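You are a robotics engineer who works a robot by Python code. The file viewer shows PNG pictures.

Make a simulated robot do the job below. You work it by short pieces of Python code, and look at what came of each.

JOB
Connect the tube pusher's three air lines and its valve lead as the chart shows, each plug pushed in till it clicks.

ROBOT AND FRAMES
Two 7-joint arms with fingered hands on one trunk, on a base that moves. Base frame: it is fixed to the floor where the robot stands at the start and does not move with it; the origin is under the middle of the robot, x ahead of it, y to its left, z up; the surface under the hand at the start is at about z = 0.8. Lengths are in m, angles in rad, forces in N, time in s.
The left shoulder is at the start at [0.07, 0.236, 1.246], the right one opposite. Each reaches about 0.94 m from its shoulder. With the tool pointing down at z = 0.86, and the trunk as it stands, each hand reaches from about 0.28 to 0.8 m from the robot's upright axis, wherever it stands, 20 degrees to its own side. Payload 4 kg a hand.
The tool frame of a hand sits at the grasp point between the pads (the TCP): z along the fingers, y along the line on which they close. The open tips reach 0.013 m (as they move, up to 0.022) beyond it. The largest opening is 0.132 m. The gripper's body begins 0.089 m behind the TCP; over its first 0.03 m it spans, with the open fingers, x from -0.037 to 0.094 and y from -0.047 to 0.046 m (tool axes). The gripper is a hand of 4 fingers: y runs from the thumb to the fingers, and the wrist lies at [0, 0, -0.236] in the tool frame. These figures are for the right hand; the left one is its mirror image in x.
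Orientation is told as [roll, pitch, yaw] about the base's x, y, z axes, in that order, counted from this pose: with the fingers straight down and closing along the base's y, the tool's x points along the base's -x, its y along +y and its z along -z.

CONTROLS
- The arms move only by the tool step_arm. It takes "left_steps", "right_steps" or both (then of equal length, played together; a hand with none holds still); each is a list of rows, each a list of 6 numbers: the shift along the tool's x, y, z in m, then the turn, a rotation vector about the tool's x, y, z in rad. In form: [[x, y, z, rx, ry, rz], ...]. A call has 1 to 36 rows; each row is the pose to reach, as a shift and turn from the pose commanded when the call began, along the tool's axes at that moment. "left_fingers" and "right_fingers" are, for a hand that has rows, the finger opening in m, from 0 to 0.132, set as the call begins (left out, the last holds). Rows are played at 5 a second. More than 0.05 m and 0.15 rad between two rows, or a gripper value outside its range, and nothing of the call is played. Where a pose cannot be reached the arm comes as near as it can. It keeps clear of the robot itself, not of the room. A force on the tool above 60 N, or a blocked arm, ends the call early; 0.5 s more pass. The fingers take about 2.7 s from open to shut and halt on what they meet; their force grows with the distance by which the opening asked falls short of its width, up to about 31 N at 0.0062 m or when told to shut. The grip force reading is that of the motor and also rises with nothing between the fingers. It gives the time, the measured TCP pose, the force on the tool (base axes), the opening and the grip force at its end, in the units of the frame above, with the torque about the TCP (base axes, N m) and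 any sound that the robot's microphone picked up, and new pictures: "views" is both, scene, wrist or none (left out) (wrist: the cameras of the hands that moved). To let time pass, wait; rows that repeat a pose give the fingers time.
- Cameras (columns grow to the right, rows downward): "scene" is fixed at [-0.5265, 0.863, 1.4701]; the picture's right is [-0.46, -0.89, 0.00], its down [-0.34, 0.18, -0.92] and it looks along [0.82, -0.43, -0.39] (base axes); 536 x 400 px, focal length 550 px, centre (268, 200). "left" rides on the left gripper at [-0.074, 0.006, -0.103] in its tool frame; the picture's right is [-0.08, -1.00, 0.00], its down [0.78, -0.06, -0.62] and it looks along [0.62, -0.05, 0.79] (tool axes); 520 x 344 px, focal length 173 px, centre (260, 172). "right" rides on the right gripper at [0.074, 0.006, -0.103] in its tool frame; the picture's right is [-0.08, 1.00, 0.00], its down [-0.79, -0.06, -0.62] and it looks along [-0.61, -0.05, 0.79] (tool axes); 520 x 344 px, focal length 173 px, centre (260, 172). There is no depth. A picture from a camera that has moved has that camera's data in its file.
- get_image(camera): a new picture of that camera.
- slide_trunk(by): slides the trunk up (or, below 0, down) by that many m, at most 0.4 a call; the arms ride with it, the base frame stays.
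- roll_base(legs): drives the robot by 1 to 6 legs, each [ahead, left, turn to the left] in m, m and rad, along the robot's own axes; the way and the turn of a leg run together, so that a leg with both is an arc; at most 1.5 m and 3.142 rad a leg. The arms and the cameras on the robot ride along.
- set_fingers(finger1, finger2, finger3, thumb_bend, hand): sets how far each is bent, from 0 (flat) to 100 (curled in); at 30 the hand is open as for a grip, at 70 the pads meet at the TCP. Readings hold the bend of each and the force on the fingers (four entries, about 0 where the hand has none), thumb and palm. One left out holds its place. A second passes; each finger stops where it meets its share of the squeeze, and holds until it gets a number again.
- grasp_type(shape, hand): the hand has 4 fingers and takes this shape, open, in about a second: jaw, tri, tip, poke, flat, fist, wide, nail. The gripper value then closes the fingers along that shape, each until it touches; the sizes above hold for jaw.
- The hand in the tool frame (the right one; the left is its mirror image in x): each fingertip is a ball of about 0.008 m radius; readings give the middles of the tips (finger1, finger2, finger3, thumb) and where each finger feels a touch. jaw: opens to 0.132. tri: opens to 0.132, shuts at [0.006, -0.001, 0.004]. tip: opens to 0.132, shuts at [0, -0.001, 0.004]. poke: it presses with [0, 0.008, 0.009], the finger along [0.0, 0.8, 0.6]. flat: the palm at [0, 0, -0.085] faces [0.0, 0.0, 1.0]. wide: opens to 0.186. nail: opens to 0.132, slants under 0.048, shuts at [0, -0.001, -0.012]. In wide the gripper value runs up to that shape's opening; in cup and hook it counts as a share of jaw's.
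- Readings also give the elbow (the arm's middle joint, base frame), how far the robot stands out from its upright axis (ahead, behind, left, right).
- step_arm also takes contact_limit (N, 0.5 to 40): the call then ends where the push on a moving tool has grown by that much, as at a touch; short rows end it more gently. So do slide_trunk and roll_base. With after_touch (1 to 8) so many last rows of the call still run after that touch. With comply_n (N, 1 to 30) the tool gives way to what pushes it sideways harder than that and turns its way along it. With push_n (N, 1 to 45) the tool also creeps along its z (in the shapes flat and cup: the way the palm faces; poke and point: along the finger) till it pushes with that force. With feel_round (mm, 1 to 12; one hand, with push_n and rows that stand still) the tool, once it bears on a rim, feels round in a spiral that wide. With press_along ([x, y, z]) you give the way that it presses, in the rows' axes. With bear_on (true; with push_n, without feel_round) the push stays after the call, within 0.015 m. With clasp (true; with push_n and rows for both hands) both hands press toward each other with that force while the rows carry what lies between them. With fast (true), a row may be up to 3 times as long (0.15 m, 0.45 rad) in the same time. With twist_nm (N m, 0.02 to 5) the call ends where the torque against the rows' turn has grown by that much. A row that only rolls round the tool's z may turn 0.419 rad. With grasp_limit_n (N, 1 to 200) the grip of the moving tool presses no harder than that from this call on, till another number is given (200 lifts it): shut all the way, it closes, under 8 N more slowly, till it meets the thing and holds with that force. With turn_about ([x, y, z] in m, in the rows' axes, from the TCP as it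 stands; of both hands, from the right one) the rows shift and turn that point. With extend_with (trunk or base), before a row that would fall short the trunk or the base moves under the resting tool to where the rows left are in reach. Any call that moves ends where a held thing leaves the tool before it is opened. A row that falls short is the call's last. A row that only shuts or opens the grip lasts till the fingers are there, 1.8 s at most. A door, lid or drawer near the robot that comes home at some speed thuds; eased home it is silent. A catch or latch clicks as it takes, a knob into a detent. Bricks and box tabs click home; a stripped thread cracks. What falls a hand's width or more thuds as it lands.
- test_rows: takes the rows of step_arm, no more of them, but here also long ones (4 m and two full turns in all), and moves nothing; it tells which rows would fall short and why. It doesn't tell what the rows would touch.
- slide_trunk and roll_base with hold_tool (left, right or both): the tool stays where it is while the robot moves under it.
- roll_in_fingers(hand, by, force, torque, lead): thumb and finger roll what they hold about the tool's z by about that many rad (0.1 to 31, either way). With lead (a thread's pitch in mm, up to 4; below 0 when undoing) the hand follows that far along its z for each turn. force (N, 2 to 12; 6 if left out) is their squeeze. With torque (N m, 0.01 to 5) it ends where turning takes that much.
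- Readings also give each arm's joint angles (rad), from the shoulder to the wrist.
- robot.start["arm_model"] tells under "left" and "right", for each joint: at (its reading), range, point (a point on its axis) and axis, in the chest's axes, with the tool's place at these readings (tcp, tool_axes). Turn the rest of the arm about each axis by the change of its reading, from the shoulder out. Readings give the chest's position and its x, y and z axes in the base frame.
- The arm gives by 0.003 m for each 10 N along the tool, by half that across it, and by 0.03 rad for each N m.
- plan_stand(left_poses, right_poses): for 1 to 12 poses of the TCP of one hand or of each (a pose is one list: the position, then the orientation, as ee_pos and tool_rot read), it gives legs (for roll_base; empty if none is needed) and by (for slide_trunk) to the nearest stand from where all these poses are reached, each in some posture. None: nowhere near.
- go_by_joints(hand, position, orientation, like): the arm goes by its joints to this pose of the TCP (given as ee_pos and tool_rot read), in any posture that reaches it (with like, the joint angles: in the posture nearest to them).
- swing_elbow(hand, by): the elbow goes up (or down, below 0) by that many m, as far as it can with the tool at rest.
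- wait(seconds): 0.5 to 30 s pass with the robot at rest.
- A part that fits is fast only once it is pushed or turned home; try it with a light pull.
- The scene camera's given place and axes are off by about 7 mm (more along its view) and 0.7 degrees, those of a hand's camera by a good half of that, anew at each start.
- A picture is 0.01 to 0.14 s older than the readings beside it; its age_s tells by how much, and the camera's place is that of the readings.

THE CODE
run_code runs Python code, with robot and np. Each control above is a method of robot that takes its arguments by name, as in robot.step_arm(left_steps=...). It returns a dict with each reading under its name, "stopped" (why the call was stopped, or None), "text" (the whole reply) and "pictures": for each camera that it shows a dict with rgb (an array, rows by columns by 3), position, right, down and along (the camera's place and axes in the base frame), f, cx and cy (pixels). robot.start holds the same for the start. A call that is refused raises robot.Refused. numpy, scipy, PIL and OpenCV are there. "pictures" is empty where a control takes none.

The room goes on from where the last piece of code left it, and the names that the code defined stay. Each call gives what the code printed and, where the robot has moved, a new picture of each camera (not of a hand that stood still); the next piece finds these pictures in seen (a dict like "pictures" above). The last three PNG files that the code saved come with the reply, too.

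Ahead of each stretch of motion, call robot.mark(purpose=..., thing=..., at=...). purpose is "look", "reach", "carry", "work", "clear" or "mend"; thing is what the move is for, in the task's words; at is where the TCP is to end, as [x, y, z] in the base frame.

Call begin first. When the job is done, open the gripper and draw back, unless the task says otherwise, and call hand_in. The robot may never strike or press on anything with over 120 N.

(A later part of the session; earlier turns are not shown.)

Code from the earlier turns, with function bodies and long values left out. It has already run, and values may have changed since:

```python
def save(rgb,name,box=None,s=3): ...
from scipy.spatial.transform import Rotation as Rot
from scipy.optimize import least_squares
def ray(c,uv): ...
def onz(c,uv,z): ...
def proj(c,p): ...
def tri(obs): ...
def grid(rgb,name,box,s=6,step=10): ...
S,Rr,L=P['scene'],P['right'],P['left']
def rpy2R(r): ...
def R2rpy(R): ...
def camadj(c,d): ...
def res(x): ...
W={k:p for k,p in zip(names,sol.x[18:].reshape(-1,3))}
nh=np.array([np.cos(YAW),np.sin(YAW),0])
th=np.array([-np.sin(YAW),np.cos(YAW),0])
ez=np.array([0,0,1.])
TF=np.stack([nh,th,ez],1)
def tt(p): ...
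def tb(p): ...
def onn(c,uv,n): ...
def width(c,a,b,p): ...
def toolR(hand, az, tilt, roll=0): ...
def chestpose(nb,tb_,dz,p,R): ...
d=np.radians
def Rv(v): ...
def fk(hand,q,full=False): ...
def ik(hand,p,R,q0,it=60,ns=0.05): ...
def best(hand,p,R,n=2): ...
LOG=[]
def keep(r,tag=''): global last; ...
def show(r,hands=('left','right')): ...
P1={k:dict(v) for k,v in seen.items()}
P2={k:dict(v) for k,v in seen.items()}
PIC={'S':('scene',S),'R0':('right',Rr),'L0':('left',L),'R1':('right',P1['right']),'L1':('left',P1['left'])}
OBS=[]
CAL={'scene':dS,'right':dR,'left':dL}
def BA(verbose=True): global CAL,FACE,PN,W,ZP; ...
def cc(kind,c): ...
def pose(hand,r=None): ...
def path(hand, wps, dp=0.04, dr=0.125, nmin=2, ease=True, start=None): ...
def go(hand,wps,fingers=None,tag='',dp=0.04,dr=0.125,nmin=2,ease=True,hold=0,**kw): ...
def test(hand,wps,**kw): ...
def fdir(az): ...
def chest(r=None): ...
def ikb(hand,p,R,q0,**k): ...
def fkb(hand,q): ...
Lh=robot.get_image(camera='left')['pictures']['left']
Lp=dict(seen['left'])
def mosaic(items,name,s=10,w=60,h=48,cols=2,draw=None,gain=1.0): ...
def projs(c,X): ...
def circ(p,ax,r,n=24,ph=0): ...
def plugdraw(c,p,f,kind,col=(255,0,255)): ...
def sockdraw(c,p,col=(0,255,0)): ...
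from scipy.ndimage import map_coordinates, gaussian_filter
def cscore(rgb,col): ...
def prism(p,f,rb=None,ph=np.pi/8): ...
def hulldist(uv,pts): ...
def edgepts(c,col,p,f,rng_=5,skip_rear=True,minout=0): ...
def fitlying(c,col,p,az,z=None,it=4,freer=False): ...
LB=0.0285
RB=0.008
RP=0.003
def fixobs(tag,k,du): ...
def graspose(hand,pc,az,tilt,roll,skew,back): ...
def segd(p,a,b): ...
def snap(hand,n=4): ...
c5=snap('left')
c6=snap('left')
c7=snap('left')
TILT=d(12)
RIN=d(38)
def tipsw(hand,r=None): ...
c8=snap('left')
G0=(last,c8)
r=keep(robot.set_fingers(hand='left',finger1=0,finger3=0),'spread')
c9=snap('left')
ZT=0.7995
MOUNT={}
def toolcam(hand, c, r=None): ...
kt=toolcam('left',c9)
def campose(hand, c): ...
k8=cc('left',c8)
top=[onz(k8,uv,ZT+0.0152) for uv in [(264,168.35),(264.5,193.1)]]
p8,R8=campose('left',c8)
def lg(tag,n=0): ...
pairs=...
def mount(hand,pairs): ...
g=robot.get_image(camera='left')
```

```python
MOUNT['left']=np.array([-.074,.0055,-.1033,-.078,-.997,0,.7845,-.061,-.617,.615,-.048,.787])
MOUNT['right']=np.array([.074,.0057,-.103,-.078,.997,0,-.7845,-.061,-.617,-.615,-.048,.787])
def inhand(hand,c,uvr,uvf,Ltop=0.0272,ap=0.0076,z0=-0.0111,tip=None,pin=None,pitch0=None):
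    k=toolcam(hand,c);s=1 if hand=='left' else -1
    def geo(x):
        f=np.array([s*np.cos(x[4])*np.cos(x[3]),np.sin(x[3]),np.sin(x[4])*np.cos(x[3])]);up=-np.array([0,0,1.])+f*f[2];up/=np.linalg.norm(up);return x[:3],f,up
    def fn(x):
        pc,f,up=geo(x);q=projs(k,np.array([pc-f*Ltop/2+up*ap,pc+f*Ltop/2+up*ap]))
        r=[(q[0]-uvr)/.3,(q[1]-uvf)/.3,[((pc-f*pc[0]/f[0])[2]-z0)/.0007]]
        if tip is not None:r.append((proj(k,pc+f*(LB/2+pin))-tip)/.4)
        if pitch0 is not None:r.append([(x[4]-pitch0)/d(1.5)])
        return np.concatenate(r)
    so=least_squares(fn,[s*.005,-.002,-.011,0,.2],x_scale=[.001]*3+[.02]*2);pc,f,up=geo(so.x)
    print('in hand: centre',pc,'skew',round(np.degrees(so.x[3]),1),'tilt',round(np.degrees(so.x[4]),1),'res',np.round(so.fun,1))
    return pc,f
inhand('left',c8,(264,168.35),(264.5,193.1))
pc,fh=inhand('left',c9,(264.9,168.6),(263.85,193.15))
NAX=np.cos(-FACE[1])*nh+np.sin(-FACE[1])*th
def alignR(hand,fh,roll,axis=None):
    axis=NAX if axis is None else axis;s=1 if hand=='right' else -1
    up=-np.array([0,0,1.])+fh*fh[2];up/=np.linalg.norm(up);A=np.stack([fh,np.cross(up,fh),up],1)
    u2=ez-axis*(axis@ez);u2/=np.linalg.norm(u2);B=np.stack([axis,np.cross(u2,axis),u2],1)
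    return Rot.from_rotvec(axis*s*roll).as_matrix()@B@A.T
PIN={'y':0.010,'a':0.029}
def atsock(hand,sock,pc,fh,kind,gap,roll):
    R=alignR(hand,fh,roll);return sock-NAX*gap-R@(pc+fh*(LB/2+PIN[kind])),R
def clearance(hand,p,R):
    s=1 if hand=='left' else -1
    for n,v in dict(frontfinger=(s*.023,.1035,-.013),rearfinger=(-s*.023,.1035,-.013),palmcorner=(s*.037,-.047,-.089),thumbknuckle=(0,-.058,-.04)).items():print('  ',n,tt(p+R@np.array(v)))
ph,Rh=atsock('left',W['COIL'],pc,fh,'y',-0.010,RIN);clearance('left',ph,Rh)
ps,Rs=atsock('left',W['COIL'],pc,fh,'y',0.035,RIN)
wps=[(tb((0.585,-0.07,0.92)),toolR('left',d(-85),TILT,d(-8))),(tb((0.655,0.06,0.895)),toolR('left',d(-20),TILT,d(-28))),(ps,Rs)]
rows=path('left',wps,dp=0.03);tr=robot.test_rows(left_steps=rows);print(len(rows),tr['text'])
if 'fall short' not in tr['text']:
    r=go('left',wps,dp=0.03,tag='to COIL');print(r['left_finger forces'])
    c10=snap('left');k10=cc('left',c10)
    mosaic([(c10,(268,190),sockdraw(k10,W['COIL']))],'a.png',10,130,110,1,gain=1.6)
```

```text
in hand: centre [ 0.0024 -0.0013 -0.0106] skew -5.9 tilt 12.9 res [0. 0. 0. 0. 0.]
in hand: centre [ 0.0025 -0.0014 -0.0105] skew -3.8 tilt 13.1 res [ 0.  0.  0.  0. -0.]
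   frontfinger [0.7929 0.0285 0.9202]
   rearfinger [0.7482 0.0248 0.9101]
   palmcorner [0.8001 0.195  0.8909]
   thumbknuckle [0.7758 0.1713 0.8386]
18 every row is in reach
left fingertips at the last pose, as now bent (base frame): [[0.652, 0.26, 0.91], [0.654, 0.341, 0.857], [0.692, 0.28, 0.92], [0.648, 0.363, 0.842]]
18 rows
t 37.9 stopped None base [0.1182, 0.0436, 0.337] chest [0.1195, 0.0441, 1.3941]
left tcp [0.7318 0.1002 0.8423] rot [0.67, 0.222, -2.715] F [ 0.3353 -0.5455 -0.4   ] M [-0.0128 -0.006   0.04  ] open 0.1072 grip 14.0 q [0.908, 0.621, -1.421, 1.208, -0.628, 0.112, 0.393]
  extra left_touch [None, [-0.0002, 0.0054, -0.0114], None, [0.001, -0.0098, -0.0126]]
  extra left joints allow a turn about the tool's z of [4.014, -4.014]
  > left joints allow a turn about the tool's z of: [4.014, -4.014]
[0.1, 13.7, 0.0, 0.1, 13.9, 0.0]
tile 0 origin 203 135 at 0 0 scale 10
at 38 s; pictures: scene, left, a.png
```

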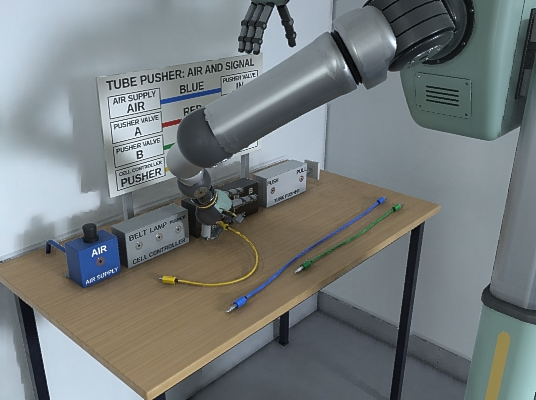

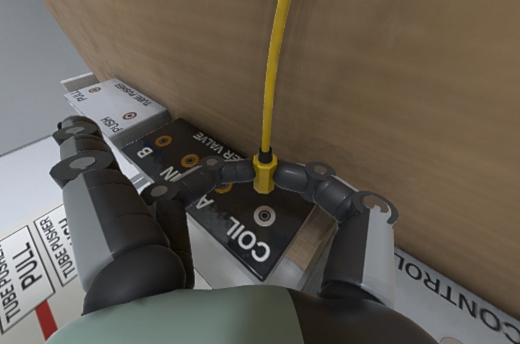

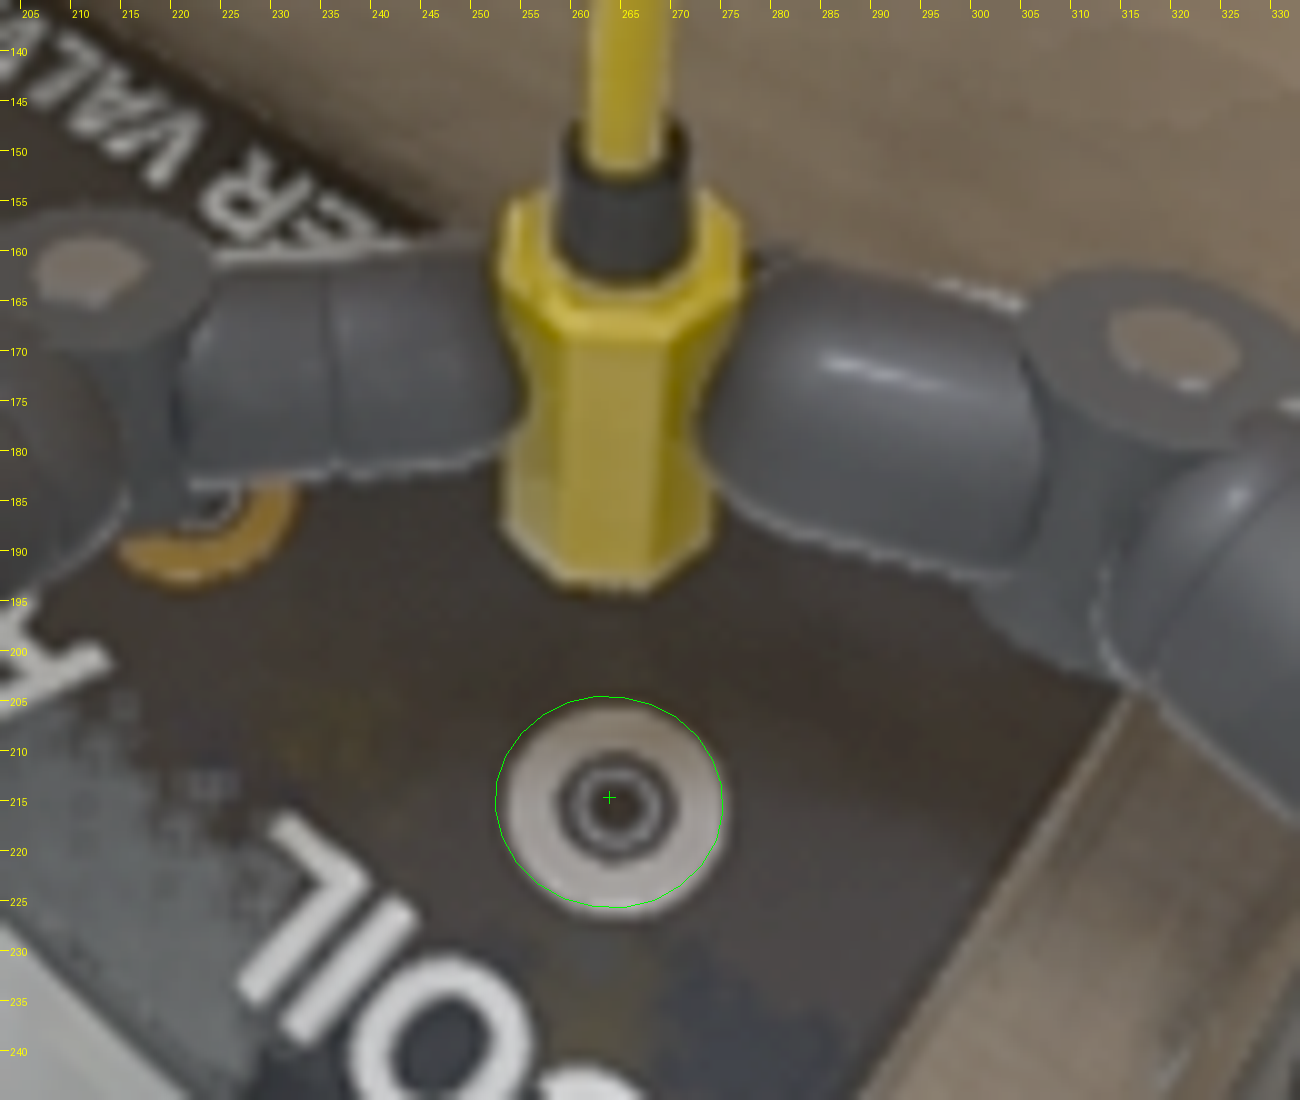

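```python
from scipy.optimize import minimize
def findsock(k,p0,span=0.004,rmax=0.0125):
    img=k['rgb'].astype(float);a=np.cross(ez,NAX);rr=np.arange(0.001,rmax,0.0005);t=np.linspace(0,2*np.pi,48,endpoint=False)
    off=(rr[:,None,None]*(np.cos(t)[None,:,None]*a+np.sin(t)[None,:,None]*ez)).reshape(-1,3)
    def cost(x):
        uv=projs(k,p0+a*x[0]+ez*x[1]+off)
        v=np.stack([map_coordinates(img[...,i],[uv[:,1]-.5,uv[:,0]-.5],order=1,mode='nearest') for i in (0,2)],1).reshape(len(rr),48,2)
        m=np.median(v,1,keepdims=True);return np.abs(v-m).mean()/(np.abs(m-m.mean(0)).mean()+1e-6)
    g=np.arange(-span,span+1e-9,0.0005);b=min(((cost((x,y)),x,y) for x in g for y in g))
    s=minimize(lambda x:cost(x*1e-3),np.array(b[1:])*1e3,method='Nelder-Mead',options=dict(xatol=.01,fatol=1e-5,initial_simplex=np.array(b[1:])*1e3+np.array([[0,0],[.3,0],[0,.3]])))
    p=p0+a*s.x[0]*1e-3+ez*s.x[1]*1e-3;return p,proj(k,p),s.fun
def addpic(tag,hand,c,socks):
    PIC[tag]=(hand,c);k=cc(hand,c)
    for n in socks:
        p,uv,q=findsock(k,W[n]);print(n,'off mm',np.round(tt(p-W[n])*1e3,1),'px',np.round(uv,1),'q',round(q,2))
        if q<0.55:OBS.append((tag,n,tuple(uv),.25))
addpic('L10','left',c10,['COIL','B','PUSH','PULL'])
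BA()
pc,fh=inhand('left',c10,(264.6,168.9),(263.4,193.6))
def aim(hand,c,name,pc,fh,kind):
    k=cc(hand,c);s,uv,q=findsock(k,W[name]);p,R=campose(hand,c);tip=p+R@(pc+fh*(LB/2+PIN[kind]));e=s-tip
    print('socket - tip (along, left, up) mm',np.round(np.array([e@NAX,e@np.cross(ez,NAX),e[2]])*1e3,1),'axis error deg',np.round(np.degrees(np.array([(R@fh)@np.cross(ez,NAX),(R@fh)[2]])),1),'q',round(q,2))
    return s,p,R
s,p,R=aim('left',c10,'COIL',pc,fh,'y')
```

```text
COIL off mm [0.  1.2 0.3] px [264.7 215.7] q 0.3
B off mm [ 0.   3.3 -0.3] px [163.6 140.8] q 0.28
PUSH off mm [ 0.   4.5 -0.7] px [129.8 115.8] q 0.39
PULL off mm [ 0.   4.9 -1.5] px [94.8 89.8] q 0.52
cost 29.191851947042373 n 68
scene [-0.0037  0.001  -0.0017 -0.0067  0.021  -0.0037] [0.0042 0.0041 0.0041 0.003  0.0031 0.0028]
right [ 0.0029  0.0032  0.0025 -0.0051 -0.0027 -0.0033] [0.0012 0.002  0.0018 0.0042 0.0022 0.0024]
left [-0.0005  0.0024  0.0011  0.0056 -0.0081 -0.0014] [0.0007 0.0011 0.0011 0.0017 0.002  0.002 ]
face [0.795  0.0066 0.8498] zp 0.807685803145056 [0.0008 0.0029 0.0015 0.0015]
A [0.7953 0.0513 0.8498]; AIR [0.7978 0.4285 0.8499]; B [ 0.7946 -0.0655  0.8498]; BELT [0.7972 0.322  0.8497]; COIL [0.7958 0.1094 0.8498]; IN [ 0.7948 -0.007   0.8497]; LAMP [0.7968 0.2628 0.8498]; PULL [ 0.7931 -0.2968  0.8497]; PUSH [ 0.794  -0.1608  0.8498]; PUSHER [0.7964 0.2028 0.8498]; blueL [0.4954 0.2889 0.8076]; blueR [ 0.5656 -0.406   0.8078]; cornerFR [ 0.4233 -0.5186  0.7996]; greenL [0.4946 0.0627 0.8073]; greenR [ 0.503  -0.3934  0.8078]; yellowL [0.695  0.4065 0.808 ]; yellowR [0.5935 0.0037 0.8076]; 
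[('S', 'yellowL', [-1.0, -0.2])]
in hand: centre [ 0.0018 -0.0016 -0.0107] skew -3.4 tilt 12.6 res [0. 0. 0. 0. 0.]
socket - tip (along, left, up) mm [40.7  2.2 -1. ] axis error deg [0.  0.7] q 0.3
at 38 s; pictures: none, as the robot has not moved
```

```python
def go(hand,wps,fingers=None,tag='',dp=0.04,dr=0.125,nmin=2,ease=True,hold=0,start=None,**kw):
    rows=path(hand,wps,dp,dr,nmin,ease,start);rows+=[rows[-1]]*hold
    a={hand+'_steps':rows}
    if fingers is not None:a[hand+'_fingers']=fingers
    return play(hand,a,tag,**kw)
def play(hand,a,tag='',**kw):
    r=keep(robot.step_arm(**a,**kw),tag);print(len(a[hand+'_steps']),'rows, t',r['time'],'stopped',r['stopped'])
    print(' tcp',tt(r[hand+'_ee_pos']),'F',np.round(TF.T@np.array(r[hand+'_wrist_force']),1),'M',np.round(TF.T@np.array(r[hand+'_moment']),2),'open',r[hand+'_opening'],'ff',r[hand+'_finger forces'],'q',r[hand+'_joint angles'])
    if hand+'_mean force' in r:print(' meanF',np.round(TF.T@np.array(r[hand+'_mean force']),1))
    if hand+'_touch' in r:print(' touch',r[hand+'_touch'])
    for l in r['text'].split('\n'):
        if not l.startswith(('left_','right_','time','trunk','robot x','stands','chest','left joints','right joints')):print('  >',l)
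    return r
def indraw(k,p,R,pc,fh,kind):
    f=R@fh;c0=p+R@pc;return [(projs(k,c0+f*(LB/2+PIN[kind])),(0,255,255)),(projs(k,circ(c0+f*(LB/2+PIN[kind]-RP),f,RP)),(0,255,255)),(projs(k,circ(c0+f*LB/2,f,RB)),(255,0,255)),(projs(k,circ(c0-f*LB/2,f,RB)),(255,0,255))]
RIN=d(34)
pt,Rt=atsock('left',s,pc,fh,'y',0.004,RIN)
r=go('left',[(pt,Rt)],dp=0.01,start=(p,R),tag='near COIL')
c11=snap('left');k11=cc('left',c11);p,R=campose('left',c11)
print('expected socket - tip',np.round(tt(s-(p+R@(pc+fh*(LB/2+PIN['y']))))*1e3,1))
mosaic([(c11,(266,185),sockdraw(k11,s)+indraw(k11,p,R,pc,fh,'y'))],'a.png',14,90,80,1,gain=1.6)
```

```text
6 rows, t 39.4 stopped None
 tcp [0.7715 0.1042 0.8404] F [-0.5  0.2  0. ] M [-0.    0.02 -0.01] open 0.1072 ff [0.0, 13.6, 0.1, 0.0, 13.8, 0.1] q [0.993, 0.503, -1.456, 1.004, -0.705, 0.141, 0.367]
 touch [None, [-0.0008, 0.0045, -0.0108], None, [-0.0001, -0.0099, -0.0128]]
expected socket - tip [ 1.2 -0.6  1.4]
tile 0 origin 221 145 at 0 0 scale 14
at 39 s; pictures: scene, left, a.png
```

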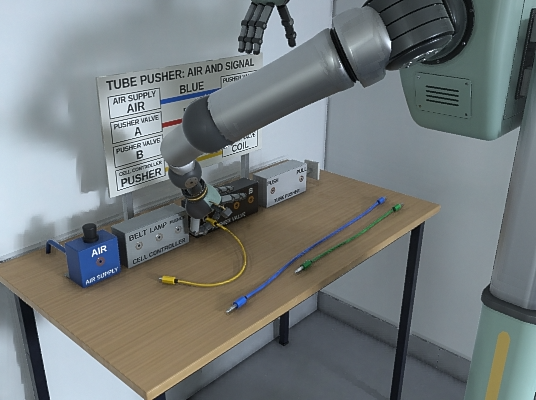

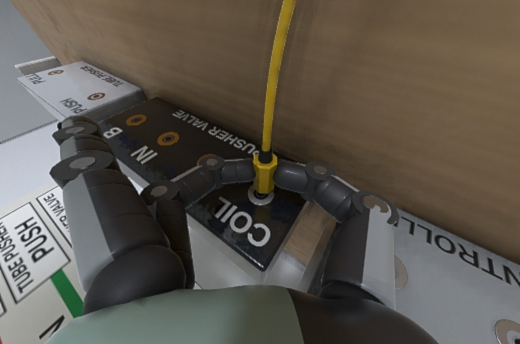

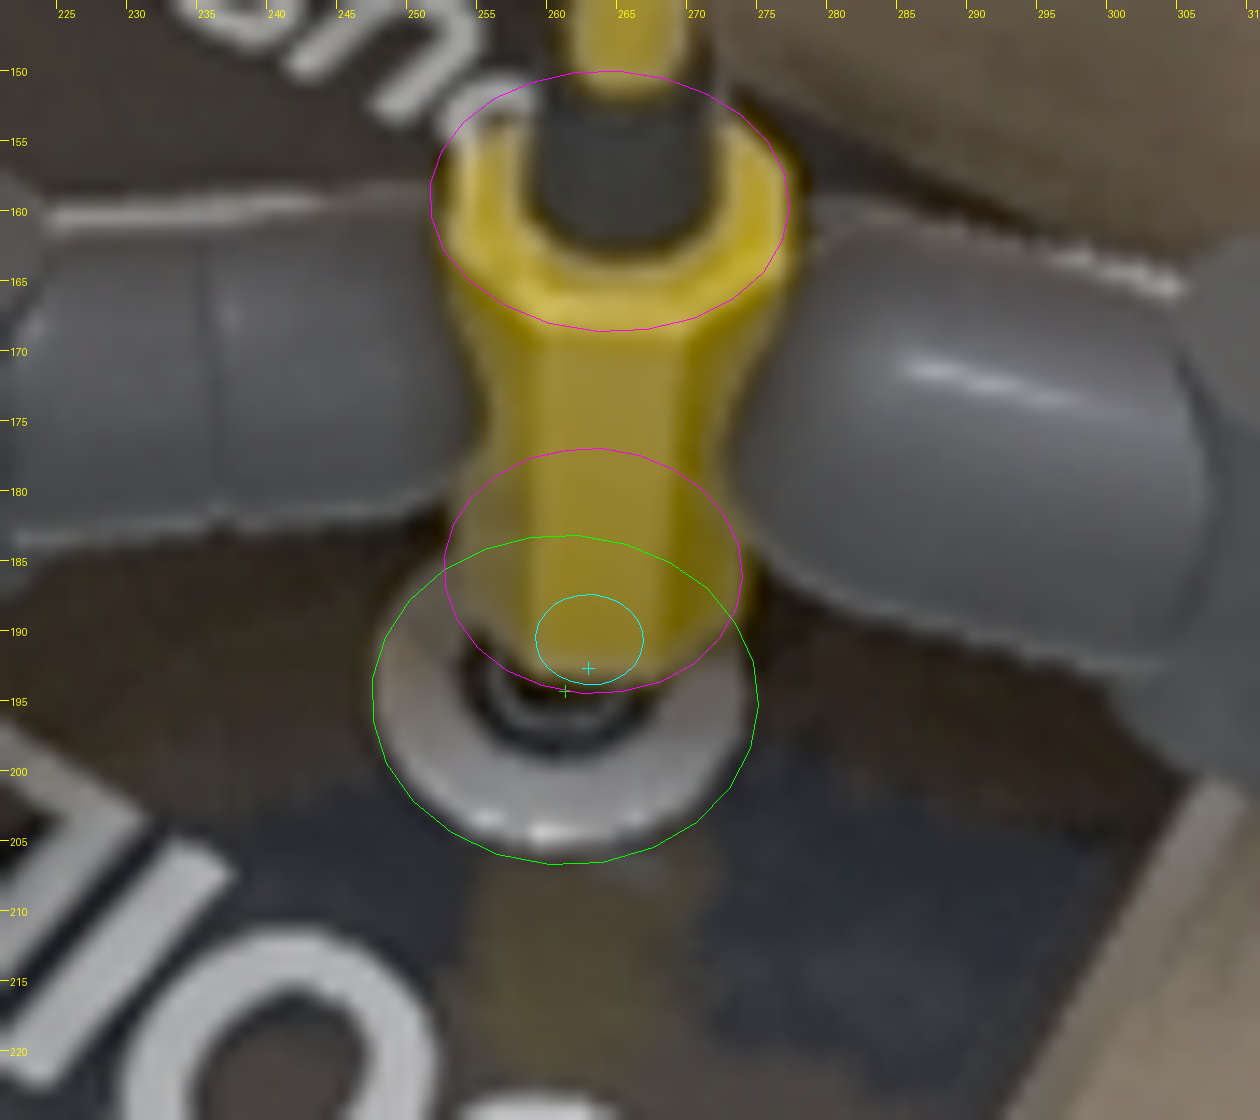

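```python
lat=np.array([0,0.0016,0]);ax=R.T@NAX
rows=[list(map(float,np.r_[lat*min(1,(i+1)/1.5)+ax*max(0,i-1)*0.0012,0,0,0])) for i in range(14)]
pa=p.copy()
r=play('left',dict(left_steps=rows),'feed COIL',contact_limit=7)
c12=snap('left');k12=cc('left',c12);p,R=campose('left',c12)
print('socket - tip',np.round(tt(s-(p+R@(pc+fh*(LB/2+PIN['y']))))*1e3,1))
mosaic([(c12,(266,185),sockdraw(k12,s)+indraw(k12,p,R,pc,fh,'y'))],'a.png',14,90,80,1,gain=1.6)
```

```text
14 rows, t 41.9 stopped stopped in row 10 (left hand): the force on the tool changed by as much as was asked; the commanded pose now lies on the row's line, as far along as the tool got
 tcp [0.7756 0.1023 0.8413] F [-2.2 -0.7  1.1] M [-0.02 -0.05 -0.04] open 0.1072 ff [0.0, 14.3, 0.1, 0.0, 14.3, 0.0] q [0.998, 0.489, -1.456, 0.979, -0.709, 0.148, 0.361]
 touch [None, [-0.0001, 0.0049, -0.0109], None, [0.0007, -0.0106, -0.0133]]
  > stopped in row 10 (left hand): the force on the tool changed by as much as was asked; the commanded pose now lies on the row's line, as far along as the tool got
socket - tip [-2.4  0.9 -0.3]
tile 0 origin 221 145 at 0 0 scale 14
at 42 s; pictures: scene, left, a.png
```

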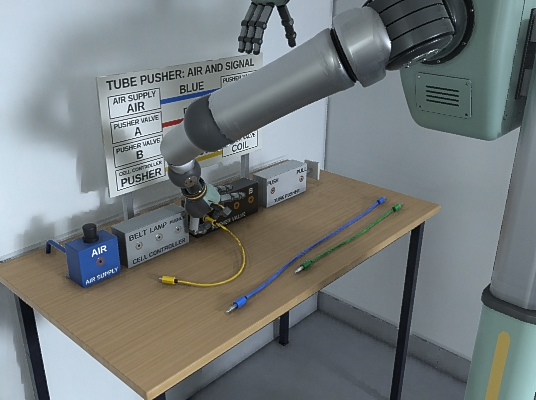

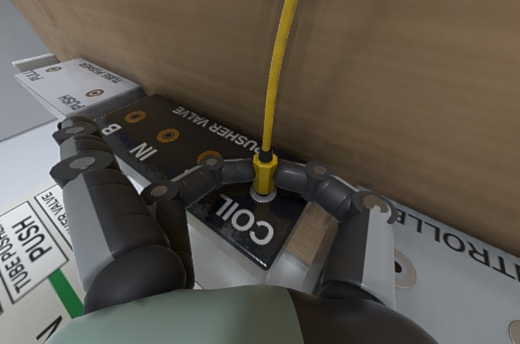

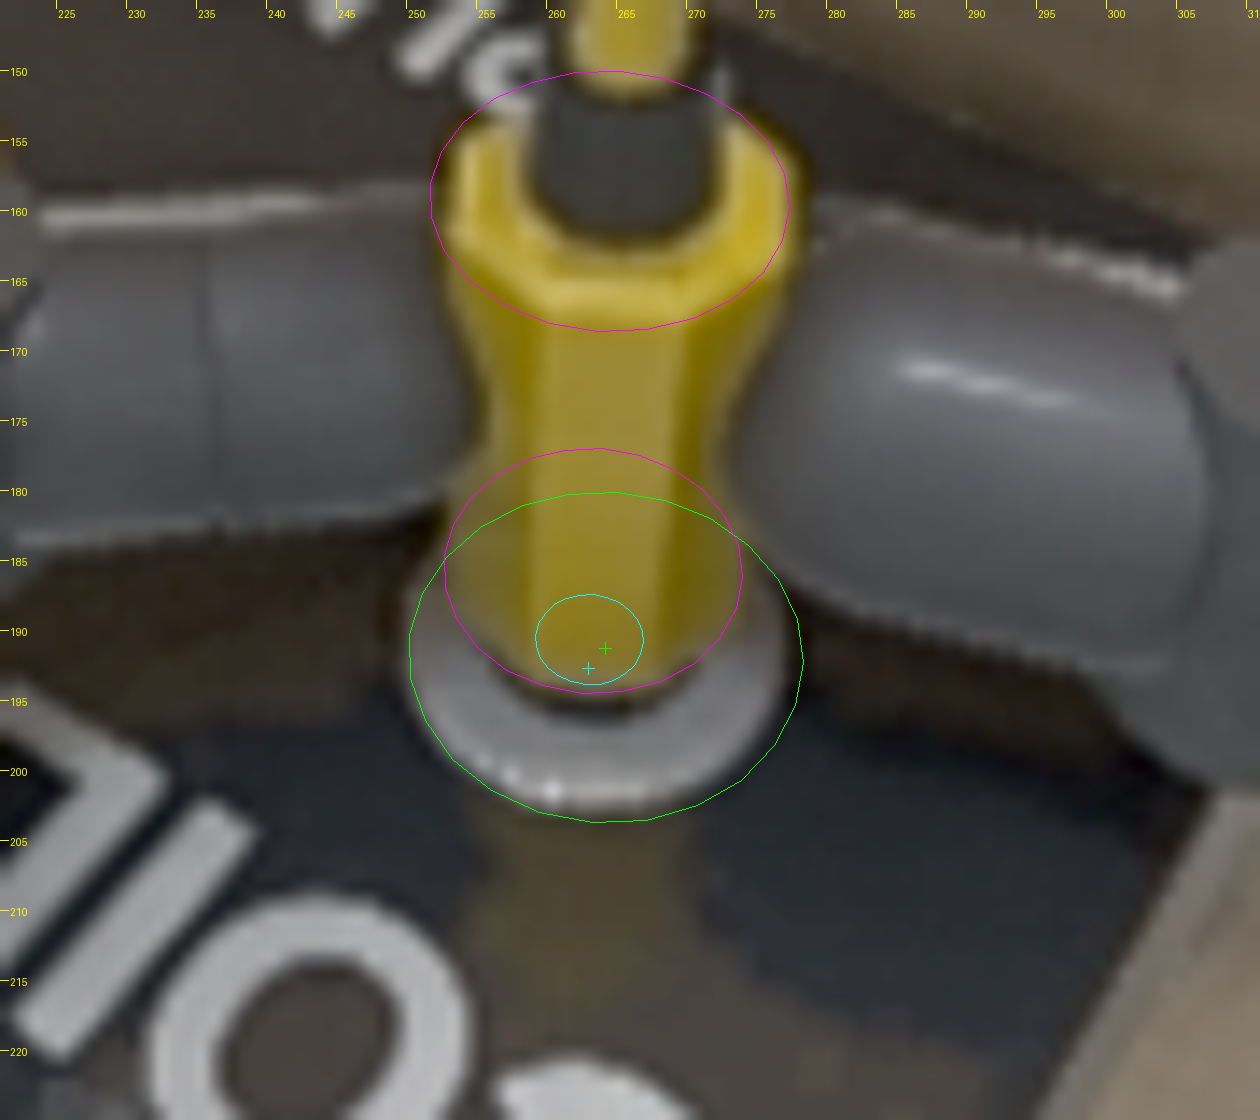

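```python
robot.mark(purpose='work',thing='yellow valve lead, plug into COIL',at=[float(x) for x in p+NAX*0.008])
ax=R.T@NAX
r=play('left',dict(left_steps=[[0]*6]*6),'press COIL',push_n=15,press_along=[float(x) for x in ax])
c12=snap('left');k12=cc('left',c12);p,R=campose('left',c12)
print('socket - tip',np.round(tt(s-(p+R@(pc+fh*(LB/2+PIN['y']))))*1e3,1))
mosaic([(c12,(266,185),sockdraw(k12,s)+indraw(k12,p,R,pc,fh,'y'))],'a.png',14,90,80,1,gain=1.6)
```

```text
6 rows, t 43.6 stopped None
 tcp [0.7803 0.1031 0.8418] F [-8.9  0.1  1.7] M [-0.03 -0.11  0.07] open 0.1071 ff [0.0, 14.9, 0.0, 0.1, 14.6, 0.0] q [1.011, 0.464, -1.463, 0.929, -0.721, 0.173, 0.351]
 meanF [-9.6  0.3  1. ]
 touch [None, [0.0002, 0.0053, -0.0108], None, [0.0003, -0.0093, -0.0127]]
  > heard: snap
socket - tip [-8.3  0.5 -1. ]
tile 0 origin 221 145 at 0 0 scale 14
at 44 s; pictures: scene, left, a.png
```

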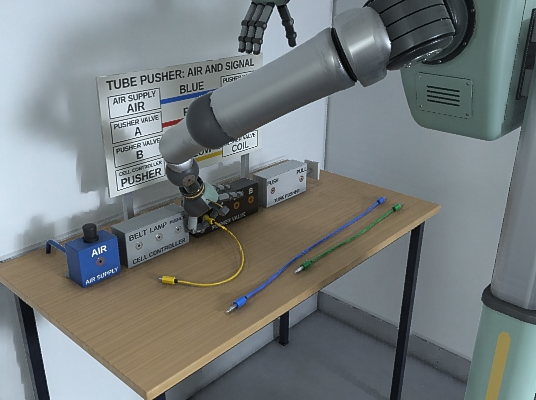

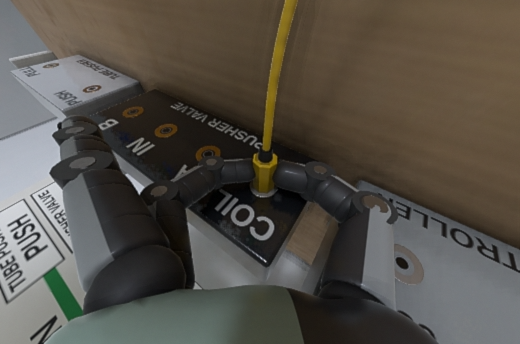

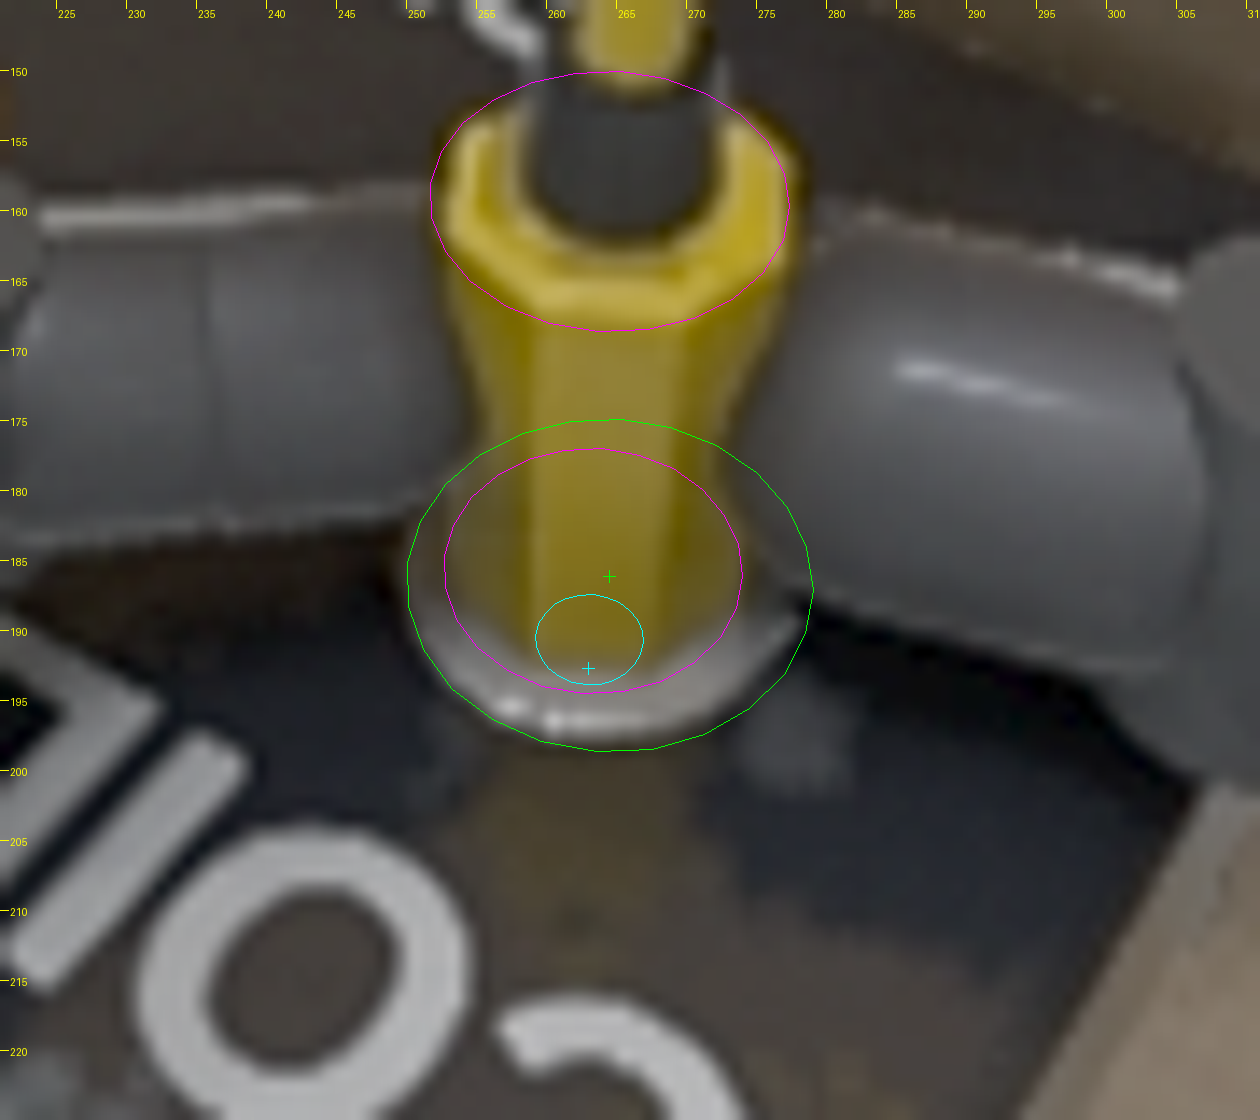

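```python
p0=pose('left')[0]
r=play('left',dict(left_steps=[[0]*6]*4),'pull COIL',push_n=3,press_along=[float(-x) for x in ax])
print('moved',np.round(tt(pose('left')[0]-p0)*1e3,1))
c13=snap('left')
mosaic([(c12,(266,180)),(c13,(266,180))],'a.png',12,60,60,2,gain=1.6)
```

```text
4 rows, t 44.8 stopped None
 tcp [0.7799 0.1032 0.8436] F [ 7.3 -0.2 -1. ] M [-0.    0.08 -0.04] open 0.1077 ff [0.0, 12.8, 0.0, 0.0, 13.3, 0.0] q [1.002, 0.487, -1.452, 0.972, -0.714, 0.15, 0.358]
 meanF [ 3.2  0.1 -0.2]
 touch [None, [0.0001, 0.0044, -0.0108], None, [0.0005, -0.0105, -0.012]]
moved [-0.5  0.2  1.8]
tile 0 origin 236 150 at 0 0 scale 12
tile 1 origin 236 150 at 720 0 scale 12
at 45 s; pictures: scene, a.png
```

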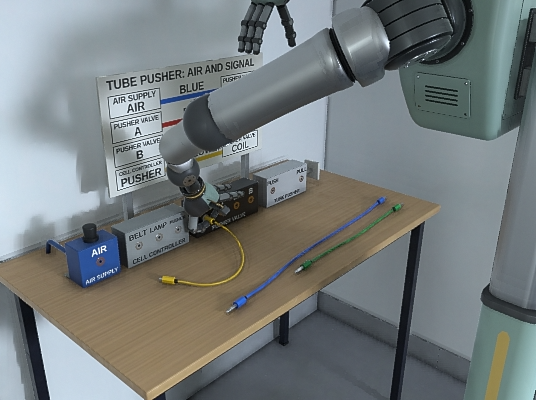

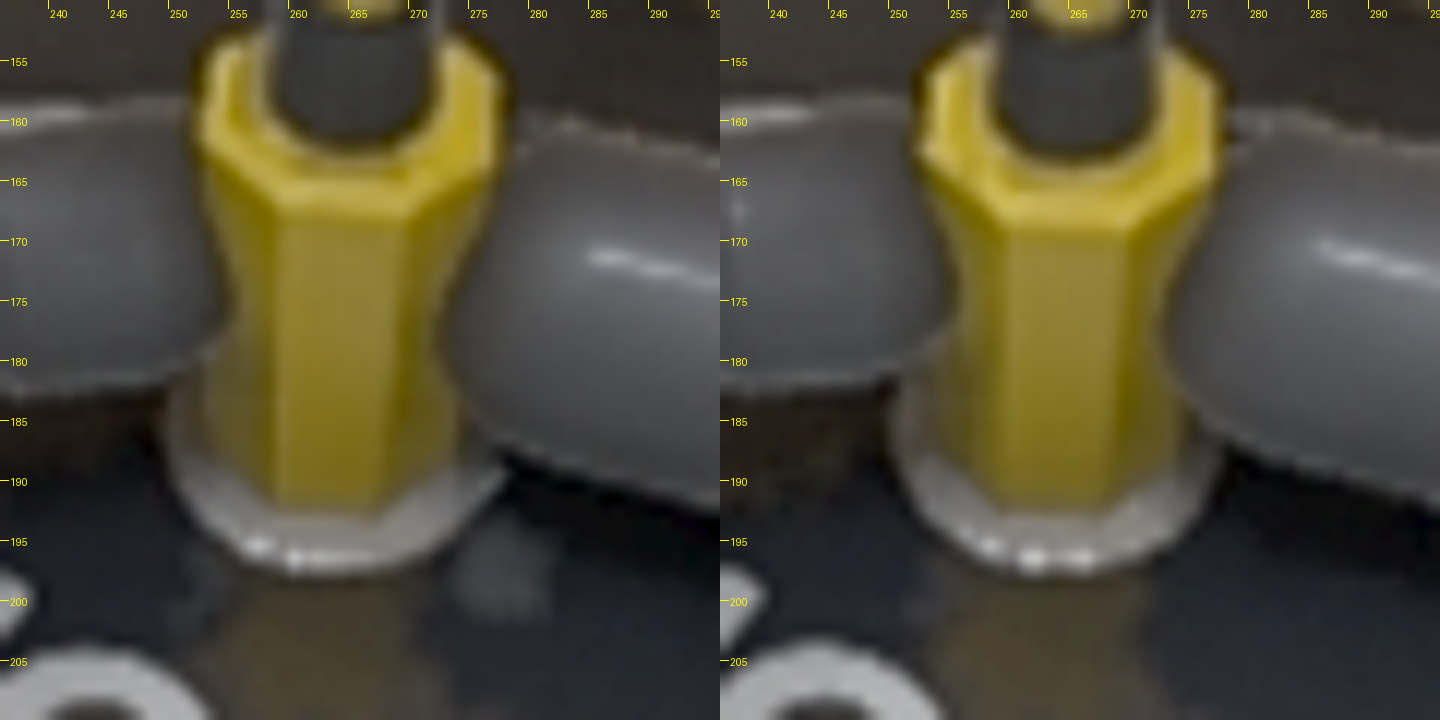

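```python
p,R=pose('left')
robot.mark(purpose='clear',thing='yellow valve lead, plug in COIL',at=[float(x) for x in p+R@np.array([0,0,-.05])])
r=play('left',dict(left_steps=[list(map(float,np.r_[ax*0.001,0,0,0]))]*3,left_fingers=0.028),'release COIL')
print(r['left_shape'],r['left_fingertips'])
sc=snap('scene');rc=snap('right');c14=snap('left')
Sc=cc('scene',sc);kr=cc('right',rc)
mosaic([(sc,(170,279)),(rc,(370,70)),(c14,(266,180))],'a.png',10,70,60,2,gain=1.2)
save(rc['rgb'],'b.png',None,2)
```

```text
3 rows, t 45.9 stopped None
 tcp [0.7751 0.1021 0.8422] F [-0.  -0.1 -0.1] M [ 0.    0.04 -0.01] open 0.0214 ff [0.0, 0.0, 0.0, 0.0, 0.0, 0.1] q [0.998, 0.485, -1.454, 0.974, -0.714, 0.15, 0.358]
 meanF [1.3 0.1 0.1]
nail [[-0.0232, 0.1038, -0.0128], [-0.0003, 0.0193, -0.0104], [0.0231, 0.1033, -0.0129], [0.0005, -0.0244, -0.0134]]
tile 0 origin 135 249 at 0 0 scale 10
tile 1 origin 335 40 at 700 0 scale 10
tile 2 origin 231 150 at 0 600 scale 10
at 46 s; pictures: scene, left, a.png, b.png
```

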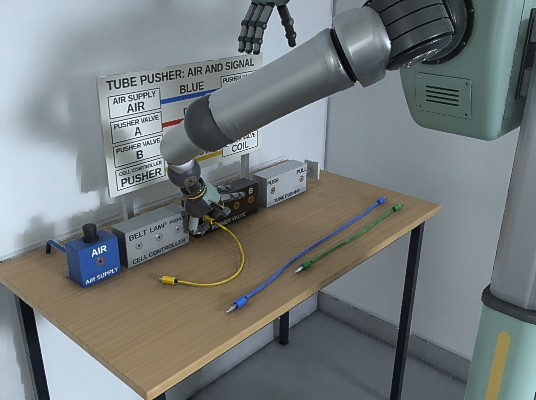

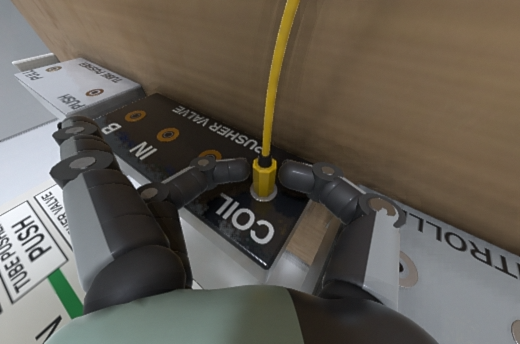

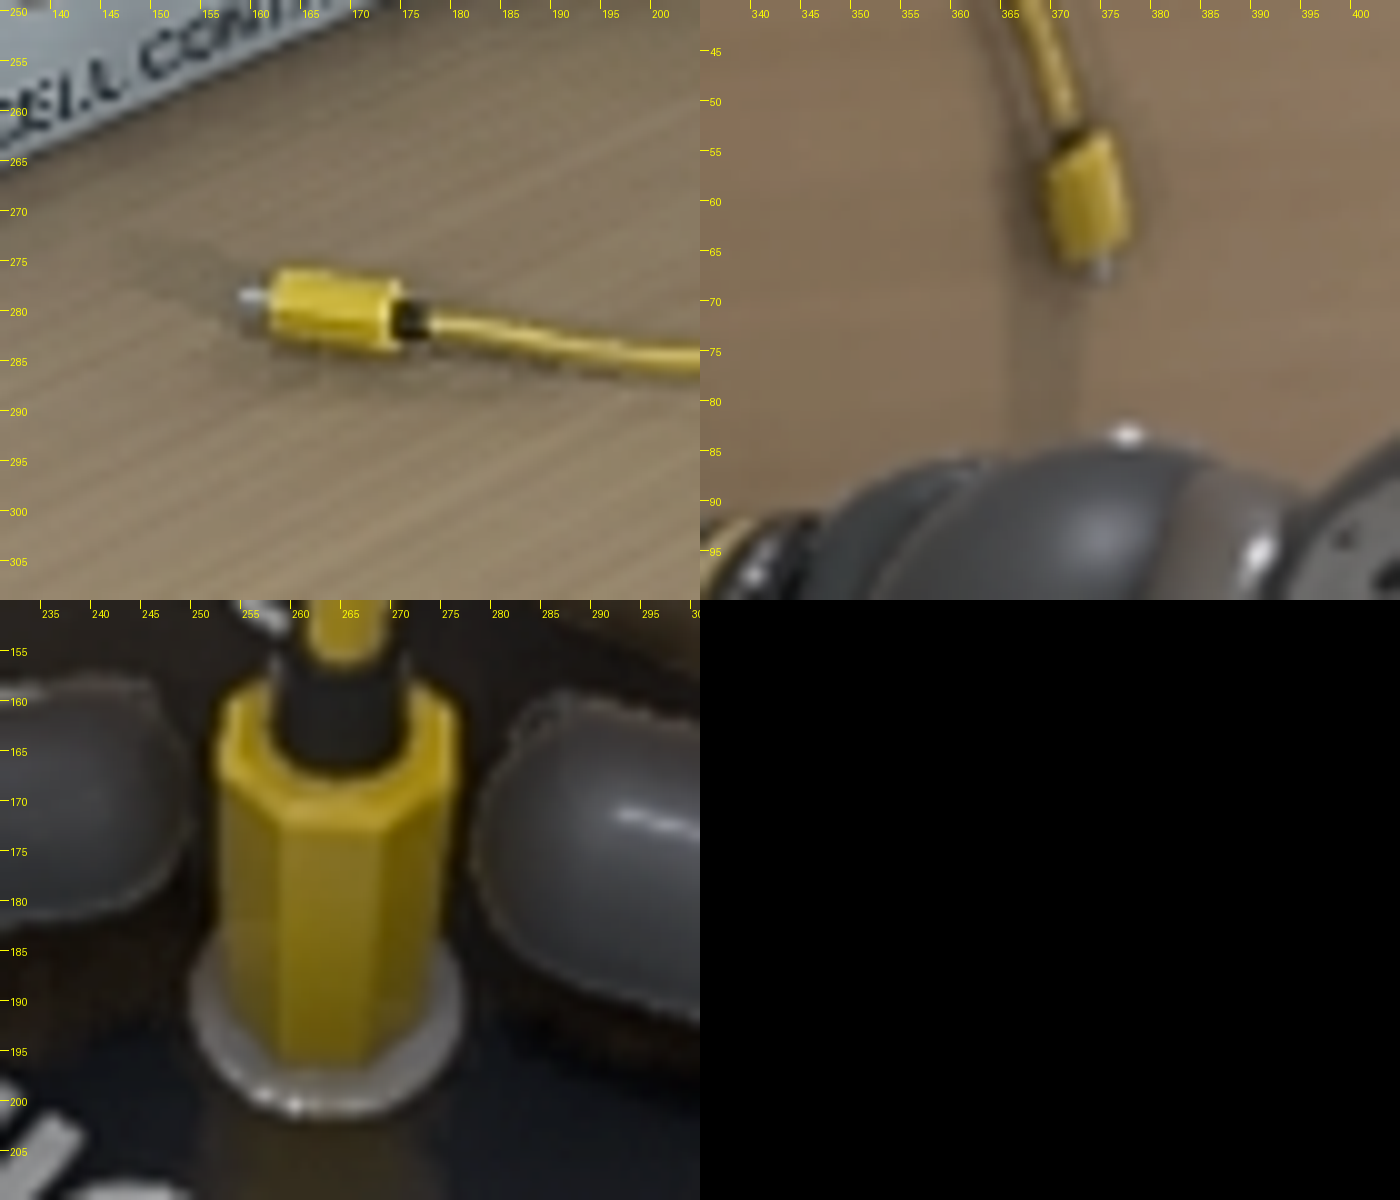

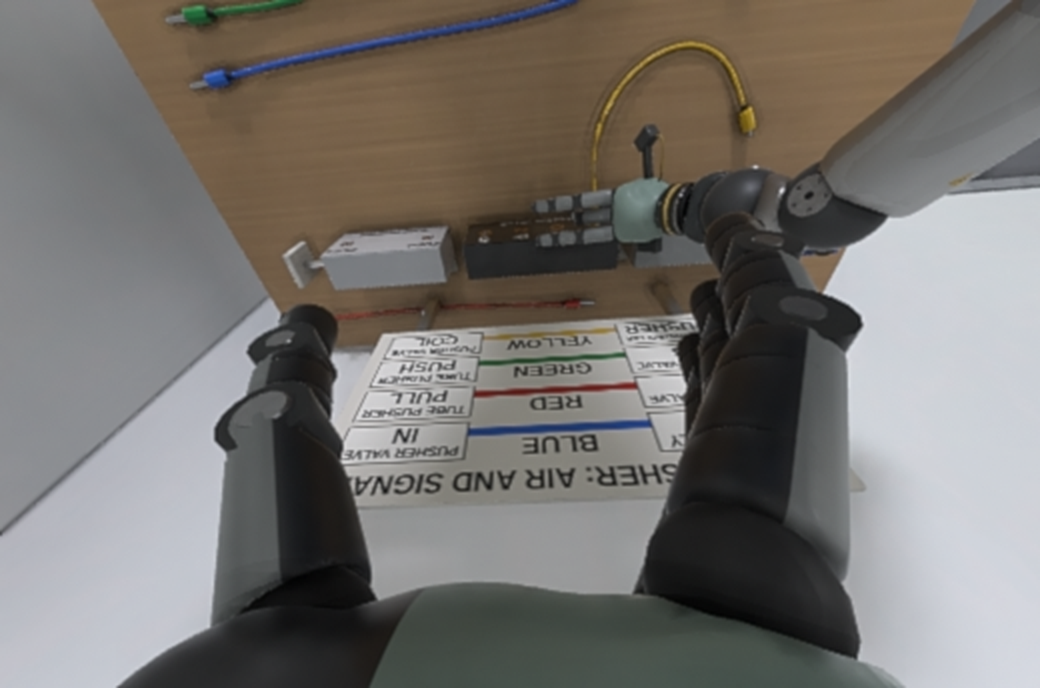

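```python
def lying(k,uvc,uvt,uvb,z=None):
    z=ZT+0.0075 if z is None else z
    c0=onz(k,uvc,z);v=tt(onz(k,uvt,z)-onz(k,uvb,z));a=np.arctan2(v[1],v[0]);print('plug',tt(c0),'az',round(np.degrees(a),1),'len',round(np.linalg.norm(v),4));return c0,a
a1=lying(Sc,(168.4,280),(158.7,279.3),(178,281.3));a2=lying(kr,(373.7,60),(375.3,68),(371.8,52.5))
pY=(a1[0]+a2[0])/2;aY=(a1[1]+a2[1])/2
print([tt(onz(kr,(u/2,v/2),ZT+.004)) for u,v in [(720,55),(690,45),(650,58),(615,95)]])
PINCH=np.array([0,-0.002,-0.0122]);BACK=0.006
pg,Rg=graspose('left',np.r_[pY[:2],ZT+0.0095],aY,TILT,d(2),0,BACK)
print([tt(pg+Rg@t) for t in np.array([[-.023,.102,-.012],[.023,.102,-.012]])])
p,R=pose('left')
up=R@np.array([0,0,-1.])
wps=[(p+up*0.05-nh*0.015,R),((p+pg)/2+ez*0.085+th*0.02,toolR('left',aY/2,TILT,d(-15))),(pg+ez*0.035,Rg)]
robot.mark(purpose='reach',thing='yellow valve lead, second plug',at=[float(x) for x in pg])
r=go('left',wps,dp=0.03,tag='pre yL')
c15=snap('left');k15=cc('left',c15)
p1_,a1_,pts=fitlying(k15,'yellow',pY,aY);p1_=p1_+fdir(a1_)*.002
mosaic([(c15,proj(k15,p1_),plugdraw(k15,p1_,fdir(a1_),'y'))],'a.png',12,80,70,1,gain=1.3)
```

```text
plug [0.6803 0.3321 0.807 ] az 31.9 len 0.0459
plug [0.679 0.333 0.807] az 28.9 len 0.0457
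[array([0.6013, 0.2756, 0.8035]), array([0.5876, 0.2338, 0.8035]), array([0.5965, 0.1836, 0.8035]), array([0.6331, 0.1404, 0.8035])]
[array([0.7078, 0.2283, 0.8077]), array([0.7465, 0.2514, 0.8172])]
12 rows, t 48.7 stopped None
 tcp [0.6785 0.3289 0.8326] F [-0.4  0.5 -0.1] M [-0.01  0.   -0.01] open 0.0288 ff [0.0, 0.0, 0.1, 0.0, 0.1, 0.1] q [0.976, 0.836, -1.459, 1.438, -1.018, -0.499, 0.991]
fit [0.6753 0.331  0.807 ] az 29.6 r 0.0082 rms 0.33 78
tile 0 origin 229 106 at 0 0 scale 12
at 49 s; pictures: scene, left, a.png
```

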